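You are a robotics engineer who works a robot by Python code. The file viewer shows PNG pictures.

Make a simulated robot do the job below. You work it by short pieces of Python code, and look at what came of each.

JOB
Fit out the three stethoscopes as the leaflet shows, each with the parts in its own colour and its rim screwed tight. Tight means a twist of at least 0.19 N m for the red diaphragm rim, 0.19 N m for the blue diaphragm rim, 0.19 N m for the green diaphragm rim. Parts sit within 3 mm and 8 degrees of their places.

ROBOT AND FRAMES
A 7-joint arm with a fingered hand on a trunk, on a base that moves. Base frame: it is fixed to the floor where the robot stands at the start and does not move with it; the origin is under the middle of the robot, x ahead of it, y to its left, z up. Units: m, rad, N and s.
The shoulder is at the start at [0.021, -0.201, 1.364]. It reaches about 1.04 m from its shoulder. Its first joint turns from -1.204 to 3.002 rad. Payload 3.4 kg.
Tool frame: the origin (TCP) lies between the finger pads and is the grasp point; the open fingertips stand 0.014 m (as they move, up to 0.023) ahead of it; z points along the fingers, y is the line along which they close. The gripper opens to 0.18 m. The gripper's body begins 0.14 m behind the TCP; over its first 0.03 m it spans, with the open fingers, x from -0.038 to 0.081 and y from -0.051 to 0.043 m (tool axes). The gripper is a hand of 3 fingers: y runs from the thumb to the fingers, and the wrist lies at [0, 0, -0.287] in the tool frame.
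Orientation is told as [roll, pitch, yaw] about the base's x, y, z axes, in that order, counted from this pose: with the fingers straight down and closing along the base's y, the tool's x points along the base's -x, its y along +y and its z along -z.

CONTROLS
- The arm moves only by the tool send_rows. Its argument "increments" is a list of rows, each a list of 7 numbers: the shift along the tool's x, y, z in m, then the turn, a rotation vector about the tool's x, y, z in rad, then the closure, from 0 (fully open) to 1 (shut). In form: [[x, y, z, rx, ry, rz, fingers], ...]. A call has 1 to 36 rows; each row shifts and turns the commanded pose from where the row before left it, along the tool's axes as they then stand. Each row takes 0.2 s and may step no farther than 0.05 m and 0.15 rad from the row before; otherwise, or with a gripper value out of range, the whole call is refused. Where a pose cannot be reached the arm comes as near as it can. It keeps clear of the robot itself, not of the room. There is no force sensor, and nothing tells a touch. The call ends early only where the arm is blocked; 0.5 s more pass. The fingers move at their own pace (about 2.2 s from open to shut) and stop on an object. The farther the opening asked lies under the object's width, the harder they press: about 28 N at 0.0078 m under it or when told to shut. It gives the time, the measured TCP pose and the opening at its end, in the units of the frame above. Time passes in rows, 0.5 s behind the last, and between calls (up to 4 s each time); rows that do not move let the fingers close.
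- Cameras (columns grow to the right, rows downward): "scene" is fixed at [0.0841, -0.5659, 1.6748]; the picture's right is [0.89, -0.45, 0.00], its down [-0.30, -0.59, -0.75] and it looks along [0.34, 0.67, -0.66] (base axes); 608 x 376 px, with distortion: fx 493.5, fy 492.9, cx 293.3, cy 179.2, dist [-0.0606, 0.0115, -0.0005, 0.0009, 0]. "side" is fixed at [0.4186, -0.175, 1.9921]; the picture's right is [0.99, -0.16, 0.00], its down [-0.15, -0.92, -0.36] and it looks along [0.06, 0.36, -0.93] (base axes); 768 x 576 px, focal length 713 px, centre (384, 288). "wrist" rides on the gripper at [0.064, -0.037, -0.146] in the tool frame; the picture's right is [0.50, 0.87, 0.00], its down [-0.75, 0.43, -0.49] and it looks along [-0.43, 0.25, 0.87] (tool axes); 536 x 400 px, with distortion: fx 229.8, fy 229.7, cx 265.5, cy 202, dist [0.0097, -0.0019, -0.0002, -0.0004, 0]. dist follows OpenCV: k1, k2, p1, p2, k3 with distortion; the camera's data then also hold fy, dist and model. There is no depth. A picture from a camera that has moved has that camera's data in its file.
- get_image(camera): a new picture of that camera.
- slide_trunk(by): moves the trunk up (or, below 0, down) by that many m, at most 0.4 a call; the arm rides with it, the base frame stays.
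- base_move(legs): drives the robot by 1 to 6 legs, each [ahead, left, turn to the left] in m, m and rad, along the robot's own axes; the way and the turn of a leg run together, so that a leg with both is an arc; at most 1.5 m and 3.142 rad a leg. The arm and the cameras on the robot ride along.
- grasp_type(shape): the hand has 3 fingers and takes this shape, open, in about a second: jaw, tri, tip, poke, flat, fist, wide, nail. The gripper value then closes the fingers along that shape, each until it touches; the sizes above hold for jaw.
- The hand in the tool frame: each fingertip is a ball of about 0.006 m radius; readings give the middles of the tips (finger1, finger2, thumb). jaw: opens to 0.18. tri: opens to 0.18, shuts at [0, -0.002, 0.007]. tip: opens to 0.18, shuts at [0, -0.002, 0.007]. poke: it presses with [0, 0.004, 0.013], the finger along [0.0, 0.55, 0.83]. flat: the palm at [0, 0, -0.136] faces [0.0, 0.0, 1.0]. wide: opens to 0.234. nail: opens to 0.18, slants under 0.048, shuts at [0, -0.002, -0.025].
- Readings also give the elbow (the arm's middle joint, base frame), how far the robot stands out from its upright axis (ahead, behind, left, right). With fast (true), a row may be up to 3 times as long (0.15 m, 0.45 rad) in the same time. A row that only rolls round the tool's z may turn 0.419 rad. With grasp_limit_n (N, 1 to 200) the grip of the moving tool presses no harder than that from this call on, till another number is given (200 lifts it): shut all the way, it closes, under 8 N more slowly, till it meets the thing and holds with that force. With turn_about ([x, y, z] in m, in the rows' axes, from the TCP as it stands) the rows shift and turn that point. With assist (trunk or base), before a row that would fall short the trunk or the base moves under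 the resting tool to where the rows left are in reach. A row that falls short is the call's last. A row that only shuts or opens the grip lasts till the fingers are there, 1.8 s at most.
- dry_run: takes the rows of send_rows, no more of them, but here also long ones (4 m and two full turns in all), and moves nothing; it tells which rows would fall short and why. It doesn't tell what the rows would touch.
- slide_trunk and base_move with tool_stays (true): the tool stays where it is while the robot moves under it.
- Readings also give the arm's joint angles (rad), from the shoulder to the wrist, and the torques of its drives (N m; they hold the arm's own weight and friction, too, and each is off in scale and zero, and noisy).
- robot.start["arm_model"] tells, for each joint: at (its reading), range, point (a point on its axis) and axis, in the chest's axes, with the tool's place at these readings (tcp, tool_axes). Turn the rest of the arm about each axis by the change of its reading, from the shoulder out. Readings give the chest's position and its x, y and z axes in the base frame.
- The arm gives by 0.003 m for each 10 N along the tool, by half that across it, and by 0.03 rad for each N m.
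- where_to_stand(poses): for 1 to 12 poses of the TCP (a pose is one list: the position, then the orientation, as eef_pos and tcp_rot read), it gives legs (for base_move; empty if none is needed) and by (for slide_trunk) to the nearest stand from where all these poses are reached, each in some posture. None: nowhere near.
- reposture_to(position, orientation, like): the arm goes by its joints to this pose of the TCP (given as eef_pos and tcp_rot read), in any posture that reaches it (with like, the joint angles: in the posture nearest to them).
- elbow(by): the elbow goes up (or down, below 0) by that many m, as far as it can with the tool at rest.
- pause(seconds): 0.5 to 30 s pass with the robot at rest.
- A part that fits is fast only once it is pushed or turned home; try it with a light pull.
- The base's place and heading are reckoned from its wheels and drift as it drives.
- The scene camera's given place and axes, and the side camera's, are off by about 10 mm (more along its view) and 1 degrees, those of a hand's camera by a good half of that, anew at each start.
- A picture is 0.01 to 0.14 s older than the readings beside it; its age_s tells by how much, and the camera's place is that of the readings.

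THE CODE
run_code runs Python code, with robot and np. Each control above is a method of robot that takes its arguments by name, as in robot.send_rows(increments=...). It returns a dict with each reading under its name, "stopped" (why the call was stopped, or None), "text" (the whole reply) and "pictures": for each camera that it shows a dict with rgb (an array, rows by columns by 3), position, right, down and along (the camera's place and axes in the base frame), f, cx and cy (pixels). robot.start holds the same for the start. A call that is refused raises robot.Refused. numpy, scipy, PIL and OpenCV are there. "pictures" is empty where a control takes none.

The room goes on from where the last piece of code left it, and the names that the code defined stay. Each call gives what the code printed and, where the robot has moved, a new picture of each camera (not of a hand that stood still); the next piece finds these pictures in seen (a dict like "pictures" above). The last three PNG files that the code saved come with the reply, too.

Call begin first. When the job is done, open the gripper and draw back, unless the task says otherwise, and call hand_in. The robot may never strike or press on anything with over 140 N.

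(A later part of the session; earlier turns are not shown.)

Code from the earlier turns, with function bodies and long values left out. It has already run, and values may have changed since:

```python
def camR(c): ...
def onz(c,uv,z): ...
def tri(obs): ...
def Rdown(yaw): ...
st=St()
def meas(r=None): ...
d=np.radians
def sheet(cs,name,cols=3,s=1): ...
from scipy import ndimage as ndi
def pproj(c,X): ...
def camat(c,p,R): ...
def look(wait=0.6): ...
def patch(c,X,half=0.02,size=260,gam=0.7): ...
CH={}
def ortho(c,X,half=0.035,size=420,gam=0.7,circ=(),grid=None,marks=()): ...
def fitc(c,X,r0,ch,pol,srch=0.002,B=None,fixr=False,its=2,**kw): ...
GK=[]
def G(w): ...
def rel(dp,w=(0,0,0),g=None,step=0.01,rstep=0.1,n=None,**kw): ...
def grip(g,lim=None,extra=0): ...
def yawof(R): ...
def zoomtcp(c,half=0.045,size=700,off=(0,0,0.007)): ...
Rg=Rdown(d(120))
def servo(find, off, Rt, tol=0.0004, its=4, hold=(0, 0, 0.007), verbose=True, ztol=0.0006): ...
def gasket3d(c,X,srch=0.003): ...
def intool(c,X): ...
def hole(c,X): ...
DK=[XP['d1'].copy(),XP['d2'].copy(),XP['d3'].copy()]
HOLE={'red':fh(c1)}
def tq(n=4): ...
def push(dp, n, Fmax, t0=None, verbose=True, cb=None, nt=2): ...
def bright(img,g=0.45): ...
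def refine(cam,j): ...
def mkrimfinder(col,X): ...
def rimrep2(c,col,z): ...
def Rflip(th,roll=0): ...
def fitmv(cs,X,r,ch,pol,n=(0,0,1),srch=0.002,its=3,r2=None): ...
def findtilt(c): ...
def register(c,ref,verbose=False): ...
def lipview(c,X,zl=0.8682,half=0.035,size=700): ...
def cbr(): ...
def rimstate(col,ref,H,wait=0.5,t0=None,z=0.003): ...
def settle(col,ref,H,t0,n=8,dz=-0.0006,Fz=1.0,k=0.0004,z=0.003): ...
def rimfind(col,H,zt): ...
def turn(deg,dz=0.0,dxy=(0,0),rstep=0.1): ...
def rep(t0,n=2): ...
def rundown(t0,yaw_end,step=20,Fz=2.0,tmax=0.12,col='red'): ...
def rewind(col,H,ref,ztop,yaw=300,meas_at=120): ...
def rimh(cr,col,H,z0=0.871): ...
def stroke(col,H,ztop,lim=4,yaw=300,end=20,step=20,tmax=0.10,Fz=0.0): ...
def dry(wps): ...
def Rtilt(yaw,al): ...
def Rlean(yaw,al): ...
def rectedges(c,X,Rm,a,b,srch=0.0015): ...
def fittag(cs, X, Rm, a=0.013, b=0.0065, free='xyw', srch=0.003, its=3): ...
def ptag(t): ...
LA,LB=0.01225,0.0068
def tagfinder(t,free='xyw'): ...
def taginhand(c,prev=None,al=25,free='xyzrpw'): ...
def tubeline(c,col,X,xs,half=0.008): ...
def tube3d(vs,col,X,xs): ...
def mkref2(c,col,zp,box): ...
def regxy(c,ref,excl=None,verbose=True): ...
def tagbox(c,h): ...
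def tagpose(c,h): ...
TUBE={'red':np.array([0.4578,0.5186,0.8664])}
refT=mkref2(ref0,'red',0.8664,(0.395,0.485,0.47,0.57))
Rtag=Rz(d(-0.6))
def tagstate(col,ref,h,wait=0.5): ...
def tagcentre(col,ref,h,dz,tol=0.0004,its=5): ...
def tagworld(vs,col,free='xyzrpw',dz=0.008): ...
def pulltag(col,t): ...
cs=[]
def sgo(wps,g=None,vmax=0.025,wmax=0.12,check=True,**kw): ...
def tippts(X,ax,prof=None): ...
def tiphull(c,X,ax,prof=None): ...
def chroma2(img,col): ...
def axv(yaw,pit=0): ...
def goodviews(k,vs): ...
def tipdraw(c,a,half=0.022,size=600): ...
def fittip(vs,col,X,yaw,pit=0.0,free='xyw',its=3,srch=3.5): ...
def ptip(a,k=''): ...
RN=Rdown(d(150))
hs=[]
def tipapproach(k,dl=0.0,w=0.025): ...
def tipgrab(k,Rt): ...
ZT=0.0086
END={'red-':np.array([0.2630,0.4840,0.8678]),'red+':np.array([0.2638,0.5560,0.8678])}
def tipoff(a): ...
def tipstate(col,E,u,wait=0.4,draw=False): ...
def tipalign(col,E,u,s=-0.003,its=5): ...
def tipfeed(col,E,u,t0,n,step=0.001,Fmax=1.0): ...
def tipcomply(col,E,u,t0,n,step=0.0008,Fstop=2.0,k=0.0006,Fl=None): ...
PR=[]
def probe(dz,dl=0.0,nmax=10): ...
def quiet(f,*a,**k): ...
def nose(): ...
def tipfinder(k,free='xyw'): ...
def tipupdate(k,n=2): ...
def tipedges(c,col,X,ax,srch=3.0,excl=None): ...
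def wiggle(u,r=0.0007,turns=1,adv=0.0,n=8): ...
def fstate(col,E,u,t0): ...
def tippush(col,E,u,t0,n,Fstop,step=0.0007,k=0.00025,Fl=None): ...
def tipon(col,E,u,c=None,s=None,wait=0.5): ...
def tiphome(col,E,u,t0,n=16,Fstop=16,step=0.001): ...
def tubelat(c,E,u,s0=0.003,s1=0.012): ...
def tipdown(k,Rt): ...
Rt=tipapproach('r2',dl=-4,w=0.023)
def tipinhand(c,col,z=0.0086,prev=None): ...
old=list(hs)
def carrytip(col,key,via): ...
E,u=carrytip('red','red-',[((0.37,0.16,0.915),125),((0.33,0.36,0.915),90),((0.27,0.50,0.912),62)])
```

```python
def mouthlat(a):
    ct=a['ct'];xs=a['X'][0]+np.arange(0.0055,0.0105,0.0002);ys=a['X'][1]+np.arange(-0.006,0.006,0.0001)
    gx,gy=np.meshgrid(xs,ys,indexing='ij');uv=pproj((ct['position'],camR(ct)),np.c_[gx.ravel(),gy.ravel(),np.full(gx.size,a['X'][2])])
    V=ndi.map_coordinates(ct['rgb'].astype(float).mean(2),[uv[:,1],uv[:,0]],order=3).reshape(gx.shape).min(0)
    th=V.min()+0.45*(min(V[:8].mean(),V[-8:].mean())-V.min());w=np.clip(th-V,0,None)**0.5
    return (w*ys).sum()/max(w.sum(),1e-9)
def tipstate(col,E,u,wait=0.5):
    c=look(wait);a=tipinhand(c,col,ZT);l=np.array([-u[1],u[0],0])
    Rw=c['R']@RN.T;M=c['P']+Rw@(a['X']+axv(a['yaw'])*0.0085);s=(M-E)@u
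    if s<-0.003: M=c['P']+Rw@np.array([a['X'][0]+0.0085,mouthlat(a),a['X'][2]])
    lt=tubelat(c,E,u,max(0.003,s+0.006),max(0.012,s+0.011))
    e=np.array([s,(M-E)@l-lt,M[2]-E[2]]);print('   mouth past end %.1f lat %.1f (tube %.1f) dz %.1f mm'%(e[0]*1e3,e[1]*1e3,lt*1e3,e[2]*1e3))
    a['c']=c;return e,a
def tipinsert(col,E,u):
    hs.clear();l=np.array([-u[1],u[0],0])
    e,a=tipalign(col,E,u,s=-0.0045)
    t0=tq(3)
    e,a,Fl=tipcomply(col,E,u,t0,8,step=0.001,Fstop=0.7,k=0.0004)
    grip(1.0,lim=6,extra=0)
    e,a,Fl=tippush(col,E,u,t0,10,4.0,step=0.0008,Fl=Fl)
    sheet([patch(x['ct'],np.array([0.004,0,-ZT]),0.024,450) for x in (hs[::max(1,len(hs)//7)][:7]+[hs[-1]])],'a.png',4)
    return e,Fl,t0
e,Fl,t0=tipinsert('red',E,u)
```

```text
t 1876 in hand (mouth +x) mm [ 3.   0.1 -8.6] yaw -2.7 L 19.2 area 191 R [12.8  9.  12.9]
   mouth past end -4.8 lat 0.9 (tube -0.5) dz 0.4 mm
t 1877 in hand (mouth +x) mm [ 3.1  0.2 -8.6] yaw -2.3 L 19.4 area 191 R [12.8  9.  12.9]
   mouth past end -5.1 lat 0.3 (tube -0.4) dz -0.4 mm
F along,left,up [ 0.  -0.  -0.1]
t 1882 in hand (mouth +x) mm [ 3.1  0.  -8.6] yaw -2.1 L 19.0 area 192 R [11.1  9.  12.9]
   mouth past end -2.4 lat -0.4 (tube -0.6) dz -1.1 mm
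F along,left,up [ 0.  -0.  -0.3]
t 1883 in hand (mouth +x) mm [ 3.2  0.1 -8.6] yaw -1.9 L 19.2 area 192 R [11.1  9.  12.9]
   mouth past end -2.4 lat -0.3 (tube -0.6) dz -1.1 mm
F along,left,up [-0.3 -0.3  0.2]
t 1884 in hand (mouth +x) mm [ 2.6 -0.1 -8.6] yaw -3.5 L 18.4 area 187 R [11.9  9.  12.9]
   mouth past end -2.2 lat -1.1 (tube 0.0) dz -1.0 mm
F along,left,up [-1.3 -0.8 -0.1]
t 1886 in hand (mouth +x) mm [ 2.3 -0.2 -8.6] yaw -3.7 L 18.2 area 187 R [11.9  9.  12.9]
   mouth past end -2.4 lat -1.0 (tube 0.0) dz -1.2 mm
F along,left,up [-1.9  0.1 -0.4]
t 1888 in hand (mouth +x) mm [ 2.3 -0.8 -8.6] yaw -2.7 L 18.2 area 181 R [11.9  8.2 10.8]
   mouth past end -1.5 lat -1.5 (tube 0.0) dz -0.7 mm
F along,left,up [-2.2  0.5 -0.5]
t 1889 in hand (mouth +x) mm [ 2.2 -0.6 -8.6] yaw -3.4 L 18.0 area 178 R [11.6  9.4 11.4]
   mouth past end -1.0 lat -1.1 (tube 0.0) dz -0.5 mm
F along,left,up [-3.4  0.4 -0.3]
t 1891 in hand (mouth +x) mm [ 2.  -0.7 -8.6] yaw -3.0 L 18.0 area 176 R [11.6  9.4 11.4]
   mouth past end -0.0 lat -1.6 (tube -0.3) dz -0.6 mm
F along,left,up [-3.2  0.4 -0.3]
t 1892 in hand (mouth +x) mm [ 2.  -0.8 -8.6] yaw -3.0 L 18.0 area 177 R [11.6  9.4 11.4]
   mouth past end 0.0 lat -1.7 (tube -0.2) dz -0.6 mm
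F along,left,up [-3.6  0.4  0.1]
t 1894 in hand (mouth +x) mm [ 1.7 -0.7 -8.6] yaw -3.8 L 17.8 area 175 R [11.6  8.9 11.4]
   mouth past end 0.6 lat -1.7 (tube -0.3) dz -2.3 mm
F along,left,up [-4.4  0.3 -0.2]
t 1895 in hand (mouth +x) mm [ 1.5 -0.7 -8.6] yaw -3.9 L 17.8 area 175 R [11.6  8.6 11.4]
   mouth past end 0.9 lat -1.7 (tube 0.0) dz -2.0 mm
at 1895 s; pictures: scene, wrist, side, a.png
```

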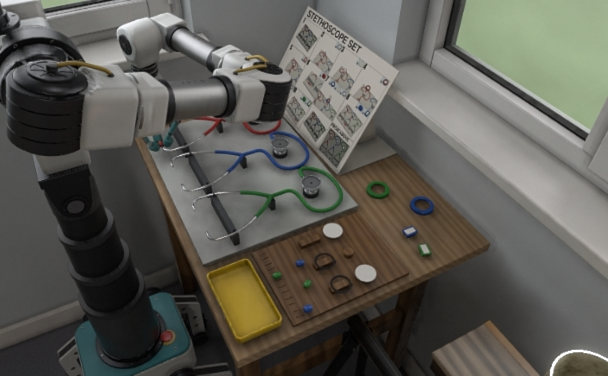

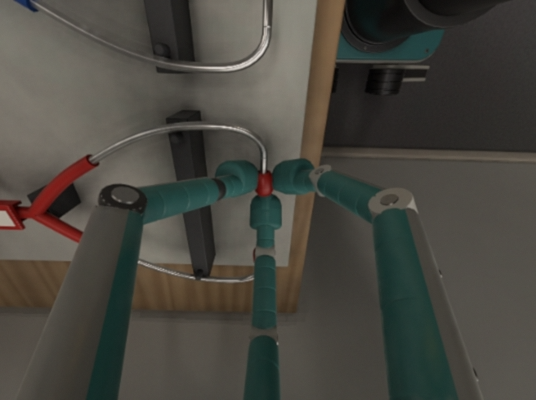

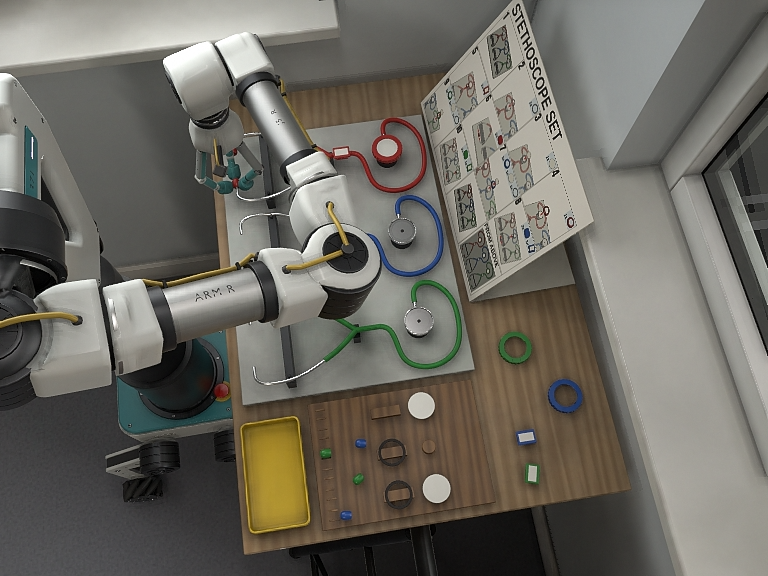

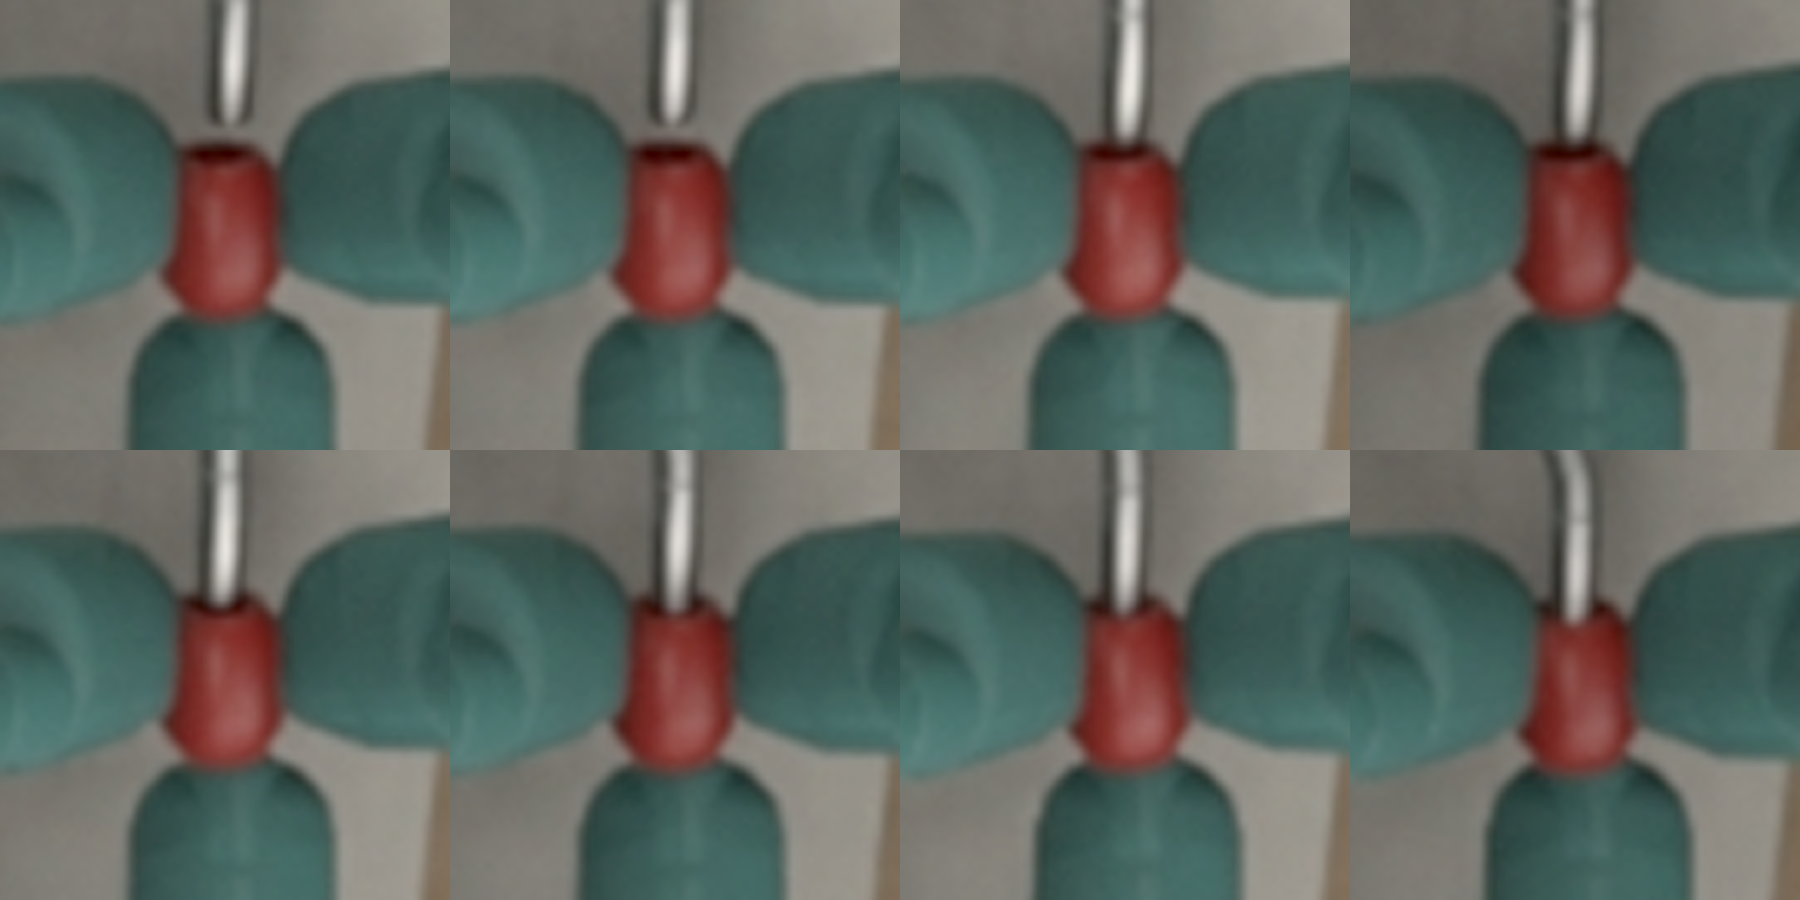

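```python
def tipfinish(col,E,u,t0,Fl):
    l=np.array([-u[1],u[0],0])
    grip(1.0,lim=8)
    e,a,Fl=tippush(col,E,u,t0,8,6.8,step=0.0008,Fl=Fl)
    assert e[0]>0.001,'not on far enough'
    rel(-u*0.005,step=0.001)
    grip(G(0.023),lim=30,extra=1)
    a=tipon(col,E,u,s=None)
    lat=(a['X']-a['c']['P'])@l+0.0005
    rel(l*lat+np.array([0,0,E[2]+ZT-0.0003-a['c']['P'][2]]));a=tipon(col,E,u);t0=tq(3)
    o=tiphome(col,E,u,t0,n=26,Fstop=13.0)
    rel(-u*0.012,step=0.001)
    grip(G(0.03),lim=5)
    rel([0,0,0.03],step=0.005)
    c=look();a=tipon(col,E,u,c)
    sheet([ortho(x['c'],E,0.025,450,grid=0.005) for x in (o[0],o[len(o)//2],o[-1],a)],'a.png',4)
tipfinish('red',E,u,t0,Fl)
```

```text
F along,left,up [-4.4  0.2 -0.2]
t 1897 in hand (mouth +x) mm [ 1.8 -0.8 -8.6] yaw -3.5 L 17.6 area 171 R [11.6  8.5  9.6]
   mouth past end 1.2 lat -1.7 (tube 0.0) dz -2.0 mm
F along,left,up [-5.8  1.  -0.5]
t 1898 in hand (mouth +x) mm [ 1.7 -0.7 -8.6] yaw -3.5 L 17.4 area 170 R [11.6  8.7  9.6]
   mouth past end 1.2 lat -1.8 (tube -0.7) dz -1.7 mm
F along,left,up [-6.6  0.5  0.2]
t 1900 in hand (mouth +x) mm [ 1.3 -0.7 -8.6] yaw -4.5 L 17.4 area 171 R [11.6  8.6  9.6]
   mouth past end 1.5 lat -1.8 (tube -0.2) dz -1.5 mm
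F along,left,up [-7.7  0.8 -0.5]
t 1901 in hand (mouth +x) mm [ 1.3 -0.7 -8.6] yaw -4.5 L 17.4 area 169 R [11.6  9.8  9.6]
   mouth past end 2.6 lat -1.9 (tube -0.2) dz -1.9 mm
   tip centre vs tube end: along -4.9 lat -1.2 | rear finger along -23.0 lat 0.3 dz -1.1 | res 0.31 n 59 R [17.8 19.  17.8]
   tip centre vs tube end: along -5.0 lat -0.1 | rear finger along -23.7 lat 0.8 dz -0.4 | res 0.29 n 59 R [17.8 19.  17.8]
F [ 0.1  0.  -0.1]   tip centre vs tube end: along -4.6 lat 0.0 | rear finger along -22.8 lat 0.4 dz -1.0 | res 0.29 n 58 R [17.8 19.  17.8]
F [ 0.1 -0.  -0. ]   tip centre vs tube end: along -5.3 lat -1.4 | rear finger along -21.1 lat 0.1 dz -0.3 | res 0.28 n 59 R [17.8 19.  17.8]
F [-0.  -0.   0.1]   tip centre vs tube end: along -4.7 lat -0.8 | rear finger along -20.5 lat 1.1 dz -0.2 | res 0.30 n 58 R [17.8 19.  17.8]
F [ 0.1 -0.1  0. ]   tip centre vs tube end: along -4.9 lat -0.5 | rear finger along -19.2 lat 0.7 dz -0.7 | res 0.26 n 57 R [17.8 19.  17.8]
F [ 0.  -0.1 -0. ]   tip centre vs tube end: along -3.7 lat -0.5 | rear finger along -18.6 lat 0.4 dz -1.2 | res 0.26 n 54 R [17.8 19.  17.8]
F [ 0.   0.1 -0.1]   tip centre vs tube end: along -3.8 lat -0.6 | rear finger along -18.5 lat 0.4 dz -1.1 | res 0.27 n 54 R [17.8 19.  17.8]
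F [-0.  -0.   0.1]   tip centre vs tube end: along -4.9 lat -0.3 | rear finger along -16.5 lat 0.9 dz 0.0 | res 0.29 n 52 R [17.8 19.  17.8]
F [-0.4  0.1 -0.4]   tip centre vs tube end: along -5.2 lat -0.3 | rear finger along -14.4 lat 0.3 dz 0.1 | res 0.27 n 50 R [17.8 18.6 17.8]
F [-1.   0.  -0.4]   tip centre vs tube end: along -4.6 lat -0.6 | rear finger along -14.4 lat 0.7 dz -0.4 | res 0.25 n 49 R [17.8 18.9 17.8]
F [-2.1  0.3  0.5]   tip centre vs tube end: along -4.4 lat -0.9 | rear finger along -13.6 lat -0.0 dz -0.8 | res 0.18 n 47 R [17.8 18.9 17.8]
F [-2.8  0.5 -0.1]   tip centre vs tube end: along -4.5 lat -0.9 | rear finger along -12.1 lat -0.2 dz -0.5 | res 0.18 n 47 R [17.8 17.4 17.8]
F [-4.   0.2 -0.2]   tip centre vs tube end: along -4.4 lat -0.8 | rear finger along -12.5 lat 0.0 dz 0.3 | res 0.21 n 46 R [17.8 18.9 17.8]
F [-5.2 -0.   0.3]   tip centre vs tube end: along -4.8 lat -0.2 | rear finger along -12.3 lat -0.1 dz -0.7 | res 0.23 n 47 R [17.8 18.4 17.8]
F [-6.7 -0.1 -0.4]   tip centre vs tube end: along -5.0 lat -0.9 | rear finger along -12.6 lat 0.1 dz 0.1 | res 0.24 n 46 R [17.8 19.3 17.8]
F [-7.6 -0.2 -0.2]   tip centre vs tube end: along -4.0 lat -1.2 | rear finger along -12.7 lat 0.3 dz 0.3 | res 0.20 n 47 R [17.8 19.3 17.8]
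F [-8.8 -0.   0.2]   tip centre vs tube end: along -4.0 lat -1.9 | rear finger along -12.0 lat 0.1 dz 0.3 | res 0.27 n 46 R [17.8 18.7 17.8]
F [-9.   0.  -0.1]   tip centre vs tube end: along -1.7 lat -1.0 | rear finger along -11.4 lat 0.3 dz -0.0 | res 0.23 n 45 R [17.8 17.4 17.8]
F [-7.9 -0.3 -0. ]   tip centre vs tube end: along 1.6 lat -0.3 | rear finger along -12.5 lat 0.6 dz -0.4 | res 0.20 n 47 R [17.8 16.7 17.8]
F [-6.9  0.1 -0.5]   tip centre vs tube end: along 0.5 lat -1.0 | rear finger along -11.6 lat 0.5 dz 0.1 | res 0.23 n 46 R [17.8 17.5 17.8]
F [-7.2  0.2  1.2]   tip centre vs tube end: along 1.3 lat 0.0 | rear finger along -12.0 lat 0.5 dz -0.2 | res 0.19 n 46 R [17.8 18.7 17.8]
F [-9.   0.4  0.8]   tip centre vs tube end: along 1.4 lat 0.2 | rear finger along -11.9 lat 0.2 dz -0.3 | res 0.20 n 43 R [17.8 18.7 17.8]
F [-10.3   0.   -1. ]   tip centre vs tube end: along 1.8 lat 0.1 | rear finger along -12.1 lat 0.5 dz -0.2 | res 0.20 n 44 R [17.8 19.4 17.8]
F [-10.9  -0.1  -0.1]   tip centre vs tube end: along 1.9 lat -0.0 | rear finger along -11.3 lat 0.5 dz 0.0 | res 0.21 n 46 R [17.8 18.1 17.8]
F [-13.6   0.    0.1]   tip centre vs tube end: along 1.6 lat -0.3 | rear finger along -10.3 lat 0.0 dz 0.1 | res 0.28 n 45 R [17.8 17.9 17.8]
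   tip centre vs tube end: along 0.2 lat -0.1 | rear finger along -19.1 lat 0.1 dz 29.4 | res 0.22 n 58 R [21.9 21.7 21.4]
at 1952 s; pictures: scene, wrist, side, a.png
```

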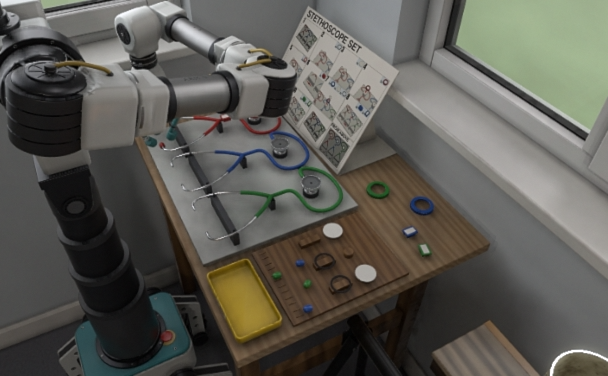

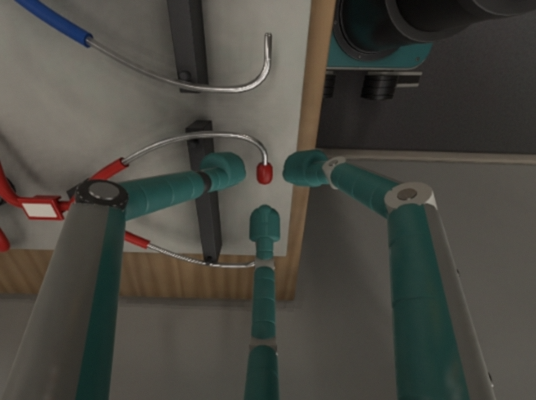

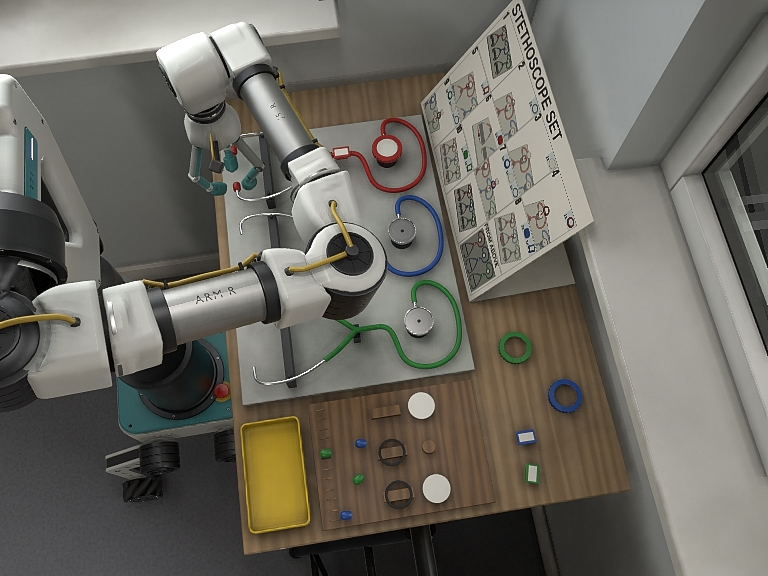

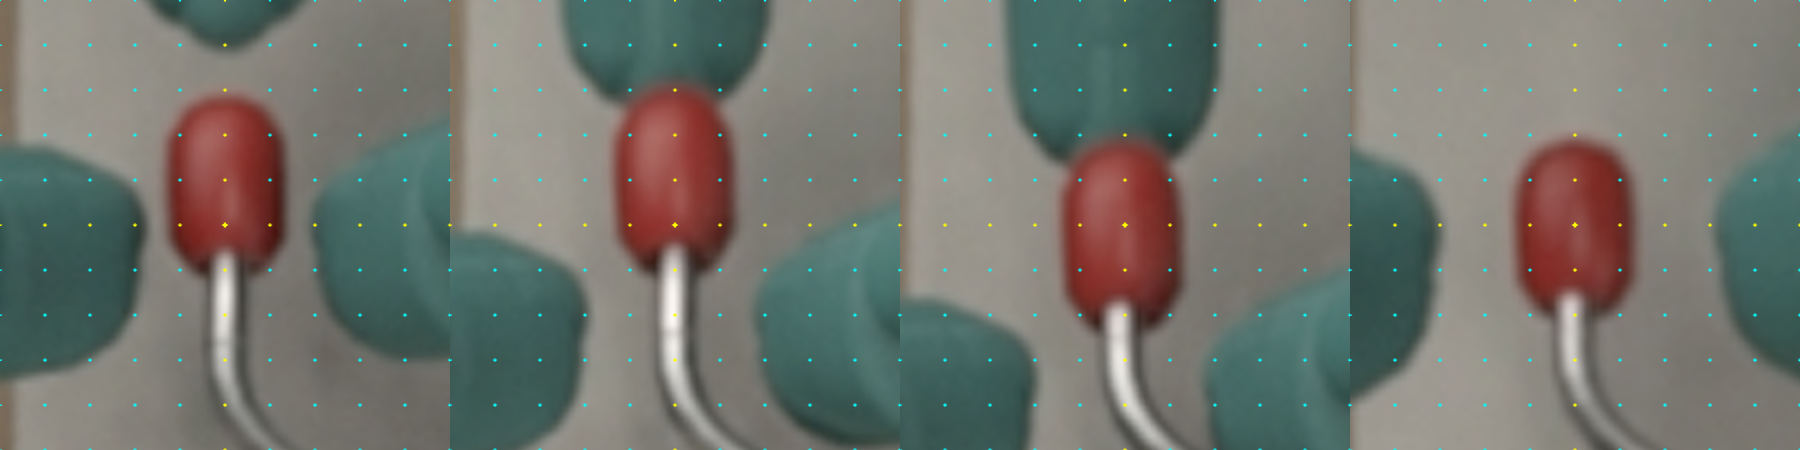

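```python
def tagheight(col,ref,n=3):
    out=[]
    for i in range(n):
        sgo([(TUBE[col]+np.array([0.0,0.012+0.002*i,0.036]),Rdown(d(60)))],vmax=0.01,wmax=0.14);c=look()
        X0=TUBE[col]+np.array([0,0,0.0088]);cr=regxy(c,ref,tagbox(dict(P=X0,R=np.eye(3)),(np.zeros(3),Rtag)),verbose=False)
        t=fittag([cr],X0,Rtag,LA,LB,free='xyw');o=np.array(cr['position']);v=t['X']-o;s=(TUBE[col][1]-o[1])/v[1];out.append(o+s*v-TUBE[col])
    print('tag top over tube axis (x,y,z mm)',(np.array(out)*1000).round(2).tolist());return cr
def tagpress(col,ref,Fmax,n=24):
    grip(G(0.003),lim=5,extra=1);Rt=Rdown(d(90))
    P1=TUBE[col]+np.array([0,0.0002,0.0088+0.0148+0.002])
    sgo([(P1+np.array([0,0,0.008]),Rt),(P1,Rt)],vmax=0.006,wmax=0.14)
    c=look();cr=regxy(c,ref,tagbox(dict(P=TUBE[col]+np.array([0,0,0.008]),R=np.eye(3)),(np.zeros(3),Rtag)));print((cr['P']-P1)*1000)
    rel(np.r_[(P1-cr['P'])[:2],0])
    hit,t0,F=push([0,0,-0.0007],n,Fmax,cb=lambda:(np.linalg.norm(np.array(st.r['fingertips'])[:,:2],axis=1)*1000).round(1))
    rel([0,0,0.02],step=0.002);grip(G(0.07),extra=1)
rel([0,0,0.012],step=0.005);grip(G(0.07))
sgo([(np.array([0.36,0.52,0.915]),Rdown(d(60)))])
cb4=tagheight('red',refT)
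tagpress('red',refT,24.0)
caf=tagheight('red',refT)
sheet([ortho(c,TUBE['red'],0.035,700,grid=0.005) for c in (cb4,caf)],'a.png',2)
```

```text
tag top over tube axis (x,y,z mm) [[-0.19, 0.0, 9.07], [-0.43, 0.0, 8.62], [-0.45, 0.0, 8.6]]
 regxy [ 0.69  0.12 -0.04  0.  ] 281 0.78
[ 1.5056 -0.3313 -0.681 ]
0 P [0.4571 0.5183 0.8909] F [-0.1  0.7  1.2] t7 0.14 [5.1 3.9 6.3]
1 P [0.4574 0.5185 0.8908] F [-0.5  0.5  2.5] t7 0.14 [5.1 3.9 6.3]
2 P [0.4574 0.5185 0.8907] F [-0.4  0.8  4.5] t7 0.13 [5.1 3.9 6.3]
3 P [0.4573 0.5186 0.8906] F [-0.7  0.6  6.6] t7 0.13 [5.1 3.9 6.3]
4 P [0.4572 0.5186 0.8905] F [-0.9  0.4  8.7] t7 0.14 [5.1 3.9 6.3]
5 P [0.4572 0.5186 0.8905] F [-0.8  0.5  8.7] t7 0.15 [5.1 3.9 6.3]
6 P [0.4571 0.5186 0.8904] F [-0.8  0.2 10.9] t7 0.13 [5.1 3.9 6.3]
7 P [0.4571 0.5186 0.8904] F [-0.8  0.3 10.7] t7 0.14 [5.1 3.9 6.3]
8 P [0.4571 0.5186 0.8904] F [-0.8  0.2 10.8] t7 0.14 [5.1 3.9 6.3]
9 P [0.4557 0.5191 0.8913] F [-0.9 -0.1 13. ] t7 0.15 [5.1 4.4 6.3]
10 P [0.4556 0.5191 0.8912] F [-0.9 -0.3 15.1] t7 0.13 [5.1 4.4 6.3]
11 P [0.4555 0.5192 0.8911] F [-0.7 -0.5 17.4] t7 0.13 [5.1 4.4 6.3]
12 P [0.4555 0.5192 0.891 ] F [-0.6 -0.8 19.6] t7 0.14 [5.1 4.4 6.3]
13 P [0.4557 0.5193 0.8909] F [-1.6 -1.4 20.6] t7 0.17 [5.1 4.4 6.3]
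14 P [0.4557 0.5193 0.8909] F [-0.7 -1.3 21.8] t7 0.13 [5.1 4.4 6.3]
15 P [0.4557 0.5193 0.8909] F [-0.6 -1.2 21.8] t7 0.14 [5.1 4.4 6.3]
16 P [0.4556 0.5193 0.8908] F [-0.4 -1.4 24. ] t7 0.14 [5.1 4.4 6.3]
17 P [0.4556 0.5193 0.8908] F [-0.4 -1.4 24. ] t7 0.15 [5.1 4.4 6.3]
tag top over tube axis (x,y,z mm) [[-0.31, 0.0, 8.5], [-0.43, 0.0, 8.55], [-0.63, 0.0, 8.66]]
at 2005 s; pictures: scene, wrist, side, a.png
```

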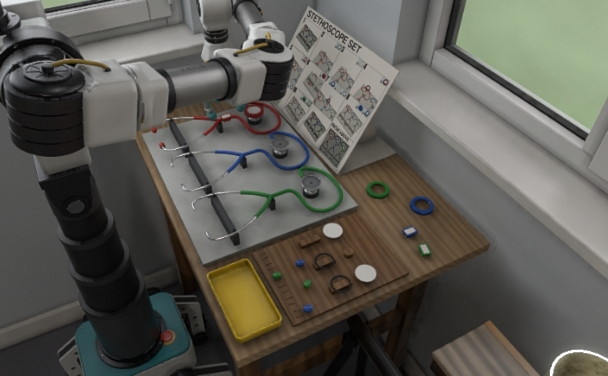

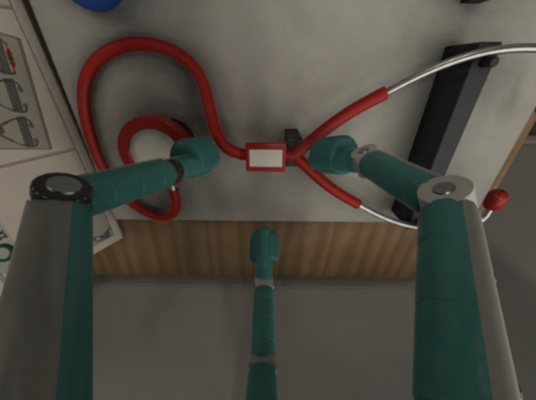

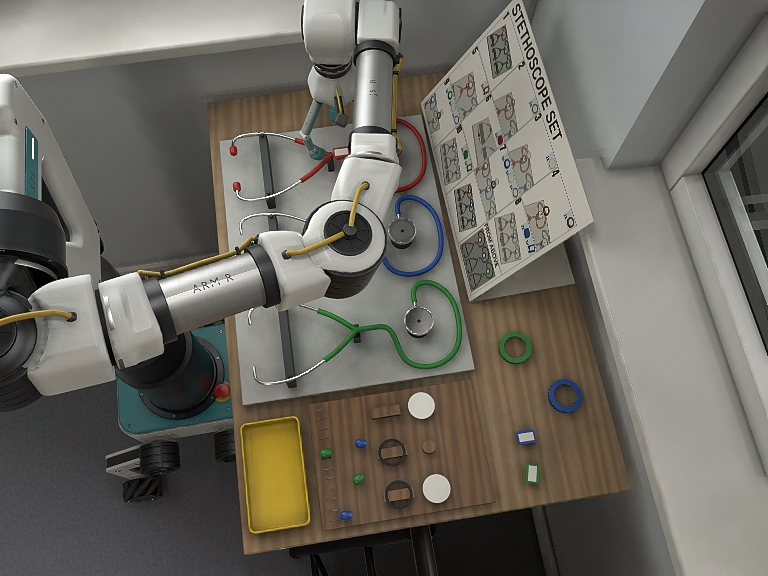

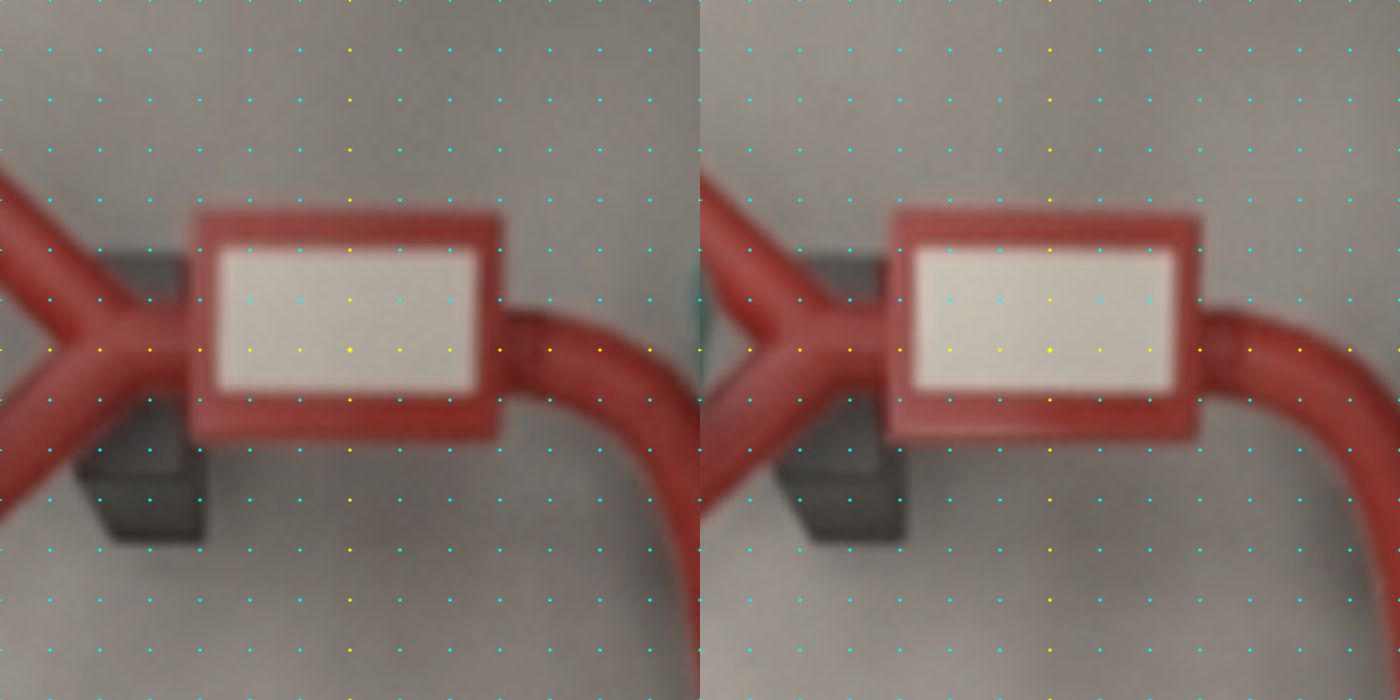

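```python
import linecache, inspect
print(yawof(Rg),GK,DK,CH,HOLE)
p,R=meas();print(p,yawof(R))
print(dry([(np.r_[p[:2],0.93],R),(np.r_[CH['b'][:2],0.93],Rg),(np.r_[GK[1][:2],0.93],Rg),(GK[1]+[0,0,0.005],Rg)]))
```

```text
119.99999999999999 [array([0.4572, 0.0472, 0.8402]), array([ 0.4587, -0.0195,  0.8402]), array([ 0.458 , -0.0855,  0.8402])] [array([0.5188, 0.0461, 0.8406]), array([ 0.5187, -0.0199,  0.8406]), array([ 0.5181, -0.086 ,  0.8406])] {'g': array([0.5386, 0.1815, 0.8662]), 'b': array([0.5401, 0.3495, 0.8659]), 'r': array([0.5414, 0.5183, 0.8656])} {'red': array([0.5418, 0.5173, 0.8656])}
[0.4582 0.5346 0.9001] 59.98868115019719
every row is in reach
fingertips at the last pose, as now bent (base frame): [[0.458, -0.061, 0.837], [0.422, 0.001, 0.838], [0.494, 0.001, 0.839]]
at 2005 s; pictures: scene, wrist, side
```

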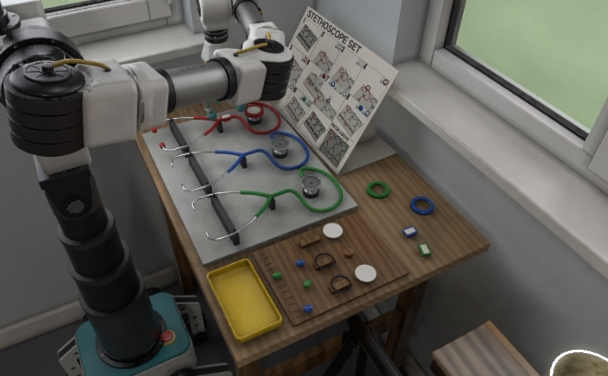

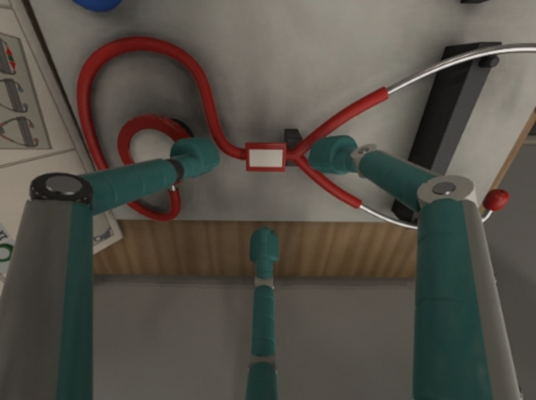

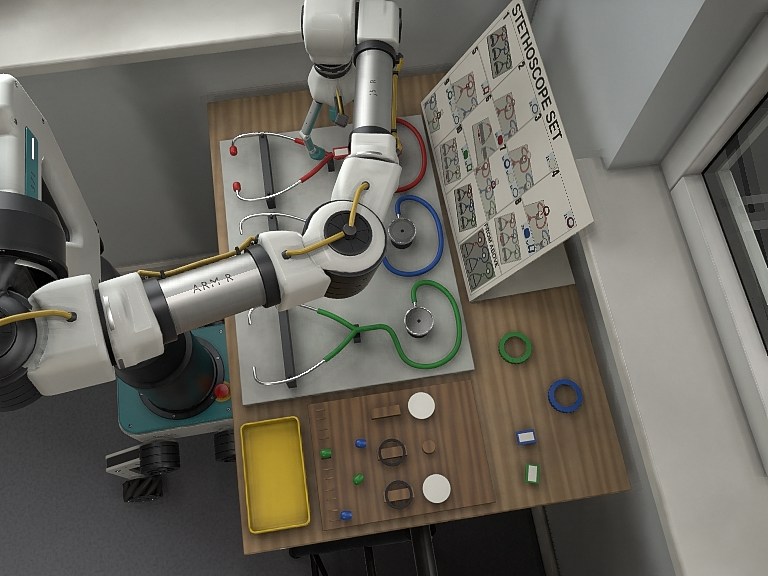

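```python
p,R=meas()
sgo([(np.r_[p[:2],0.93],R),(np.r_[CH['b'][:2],0.93],Rg)],g=G(0.06),vmax=0.035)
P0=np.r_[CH['b'][:2],0.892]
print(dry([(P0,Rg),(P0,Rdown(d(210))),(P0,Rdown(d(300)))]));print(dry([(P0,Rg),(P0,Rdown(d(60))),(P0,Rdown(d(15)))]))
vs=[]
for yw in(120,210,300,210,120):
    sgo([(P0,Rdown(d(yw)))],wmax=0.14);c=look();vs.append(c)
for c in vs: print(yawof(c['R']).round(1),c['P'],onz(c,hole(c,CH['b']),CH['b'][2]),c['q'][6])
X,e=tri([(c,hole(c,CH['b'])) for c in vs]);print(X,e)
sheet([ortho(c,X+[0,0,0.002],0.04,450,circ=(0.0243,)) for c in vs[:3]],'a.png',3)
```

```text
every row is in reach
fingertips at the last pose, as now bent (base frame): [[0.54, 0.386, 0.886], [0.571, 0.332, 0.886], [0.509, 0.332, 0.886]]
every row is in reach
fingertips at the last pose, as now bent (base frame): [[0.505, 0.359, 0.886], [0.565, 0.375, 0.886], [0.549, 0.315, 0.886]]
119.8 [0.5403 0.35   0.8919] [0.54   0.3502 0.8659] 0.641
210.2 [0.5412 0.3492 0.8925] [0.5403 0.3499 0.8659] -0.929
299.9 [0.539  0.3508 0.8916] [0.5397 0.3513 0.8659] -2.498
210.2 [0.5416 0.3479 0.892 ] [0.5405 0.3496 0.8659] -0.932
119.9 [0.5408 0.351  0.8925] [0.5404 0.3496 0.8659] 0.634
[0.5401 0.3501 0.8654] [0.5057109524699634, 0.434104919651884, 1.3548094248586693, 0.8353285610364123, 0.492809550777935]
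at 2029 s; pictures: scene, wrist, side, a.png
```

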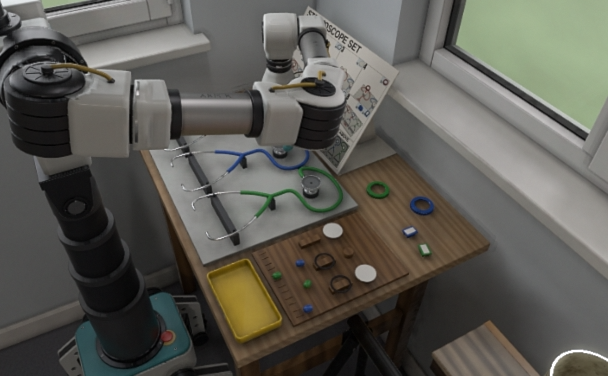

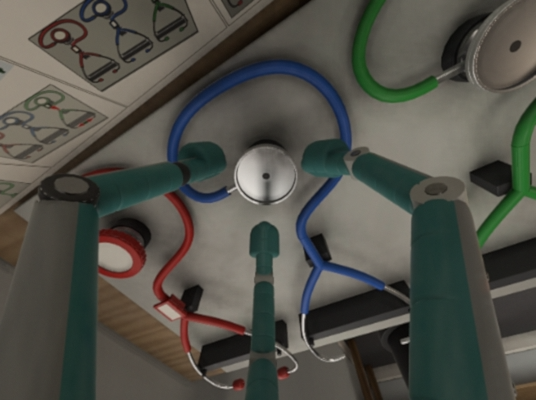

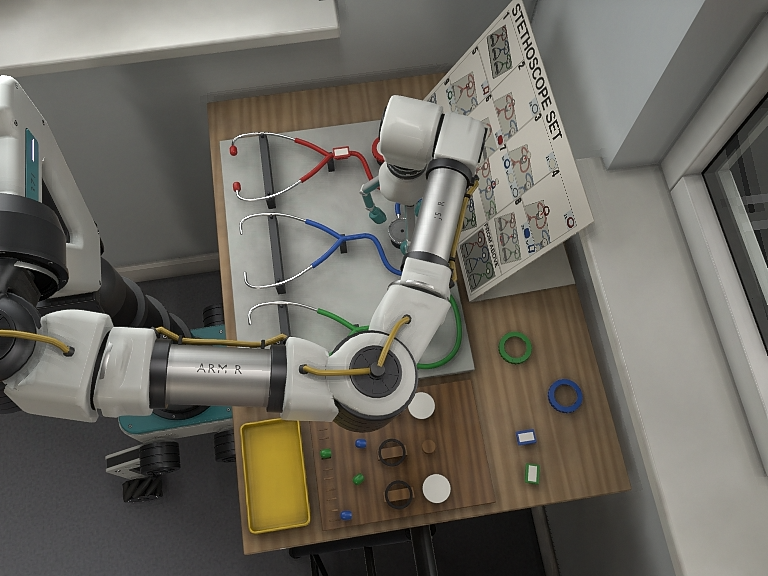

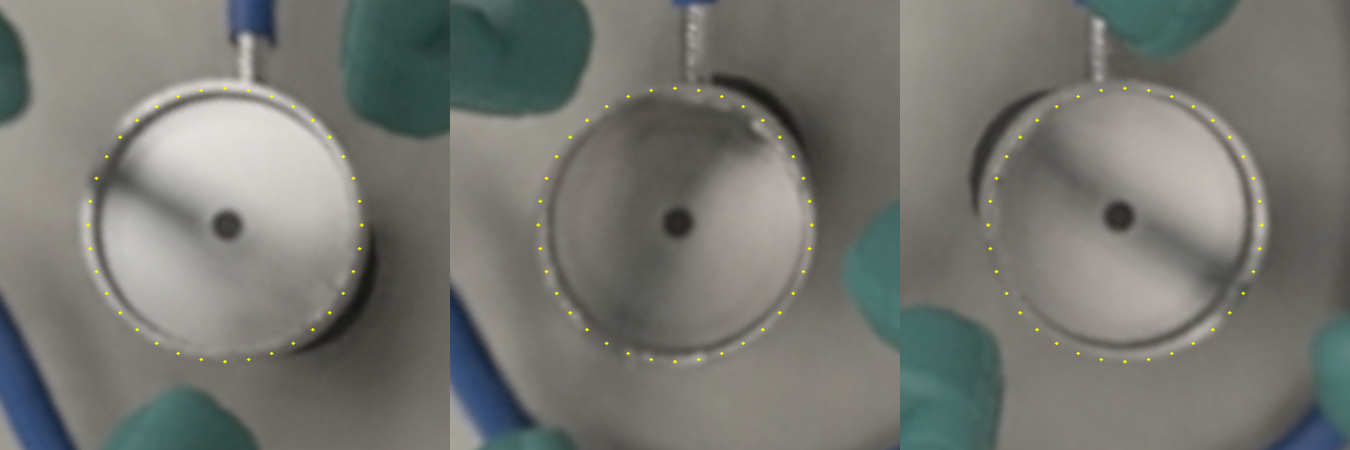

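```python
CH['b']=np.array([0.5401,0.3501,0.8656])
gi=1
fg=lambda c:fitc(c,GK[gi],0.0218,'r',1)[0]
sgo([(np.r_[CH['b'][:2],0.93],Rg),(np.r_[GK[gi][:2],0.93],Rg),(GK[gi]+[0,0,0.025],Rg)],g=G(0.054),vmax=0.04)
c=look();a=fitc(c,GK[gi],0.0218,'r',1);print(a[:4]);print([c['P']+c['R']@t for t in c['tips']])
sheet([zoomtcp(c,size=600),ortho(c,GK[gi],0.045,600,circ=(0.0218,),grid=0.01)],'a.png',2)
```

```text
(array([ 0.4583, -0.0196,  0.8402]), np.float64(0.02193773476033533), np.float64(9.875921983788782e-05), 114)
[array([ 0.4595, -0.0526,  0.8564]), array([ 0.4299, -0.003 ,  0.8569]), array([ 0.4889, -0.0022,  0.8559])]
at 2035 s; pictures: scene, wrist, side, a.png
```

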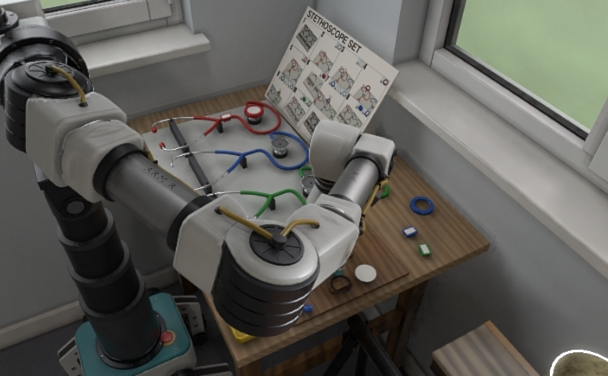

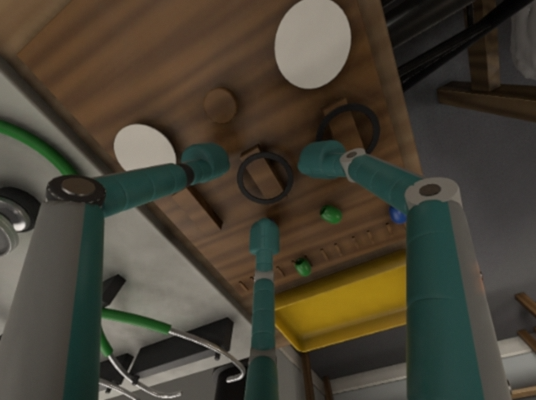

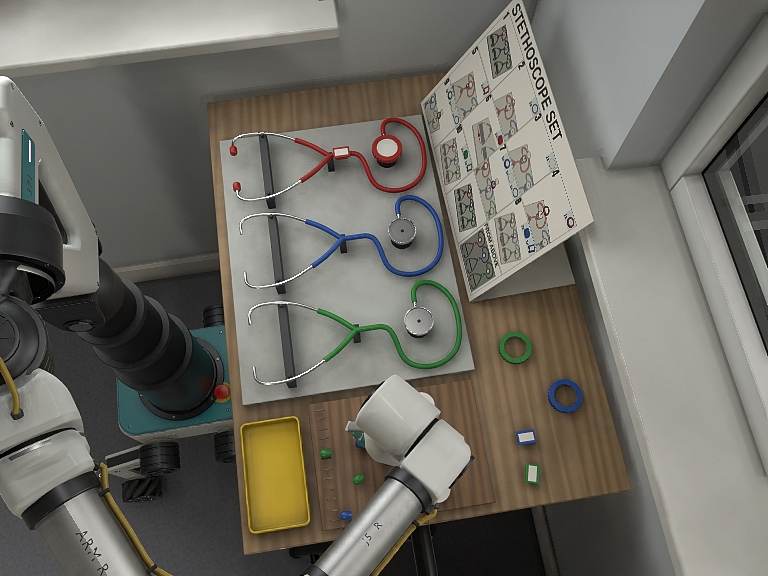

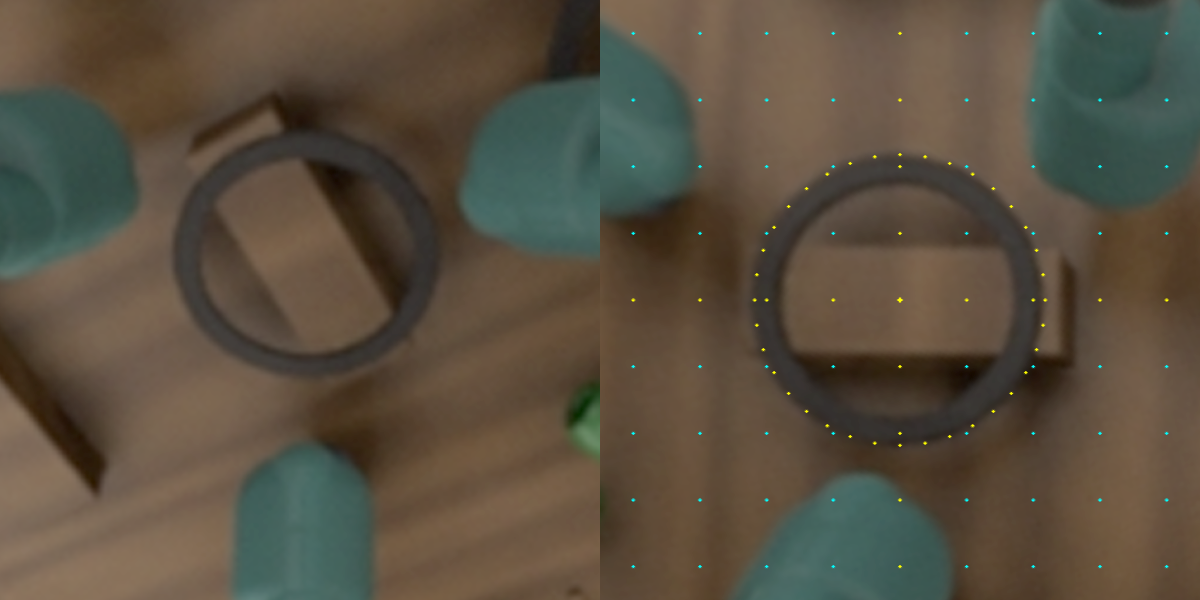

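```python
GK[gi][:2]=a[0][:2]
def repg(c):
    X,n,res,k=gasket3d(c,c['P']+c['R']@np.array([0,0,0.007]));print(X,n,round(res,5),k,'tool',intool(c,X),c['R'].T@n,c['w'],c['P'],np.linalg.norm(c['tips'][:,:2],axis=1));cs.append(c)
def getgasket():
    global cs
    c,X,e=servo(fg,[0,0.002,0.010],Rg,its=2)
    rel([e[0],e[1],e[2]-0.0085],step=0.004)
    c,X,e=servo(fg,[0,0.002,0.0015],Rg,its=4,tol=0.0007,ztol=0.0003)
    cs=[];repg(c)
    r=grip(1.0,lim=1,extra=2)
    repg(look())
    rel([0,0,0.003],step=0.0015)
    for w in(0.5,3): repg(look(w))
    sheet([zoomtcp(c,size=400) for c in cs],'a.png',4)
getgasket()
```

```text
servo [ 0.4583 -0.0196  0.8402] err mm [-1.09  1.92 -6.2 ] rot [-0.0045  0.0045 -0.001 ]
servo [ 0.4584 -0.02    0.8402] err mm [ 0.46  0.07 -0.6 ] rot [ 0.0025 -0.0009 -0.0007]
servo [ 0.4582 -0.0196  0.8402] err mm [-0.06 -0.11 -0.19] rot [ 0.0025 -0.0007  0.0001]
[ 0.459  -0.0202  0.8421] [-0.0177  0.0029  0.9998] 0.0001 [103, 84] tool [0.0027 0.0006 0.0068] [-0.0095  0.0157 -0.9998] 0.0543 [ 0.4582 -0.0175  0.8489] [0.0331 0.0339 0.0342]
[ 0.4579 -0.0173  0.842 ] [-0.0211 -0.0148  0.9997] 0.0001 [72, 76] tool [-0.0004  0.0002  0.007 ] [ 0.0041  0.0275 -0.9996] 0.0425 [ 0.4582 -0.0175  0.849 ] [0.0258 0.0275 0.0272]
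[ 0.4585 -0.0173  0.8446] [-0.0232 -0.0212  0.9995] 0.00011 [73, 80] tool [-0.0003  0.0001  0.0069] [ 0.0089  0.0327 -0.9994] 0.0425 [ 0.4587 -0.0174  0.8515] [0.0258 0.0275 0.0272]
[ 0.4584 -0.0172  0.8444] [-0.0221 -0.0258  0.9994] 0.00011 [73, 81] tool [-0.0003  0.0002  0.0071] [ 0.0134  0.034  -0.9993] 0.0425 [ 0.4587 -0.0174  0.8515] [0.0258 0.0275 0.0272]
at 2045 s; pictures: scene, wrist, side, a.png
```

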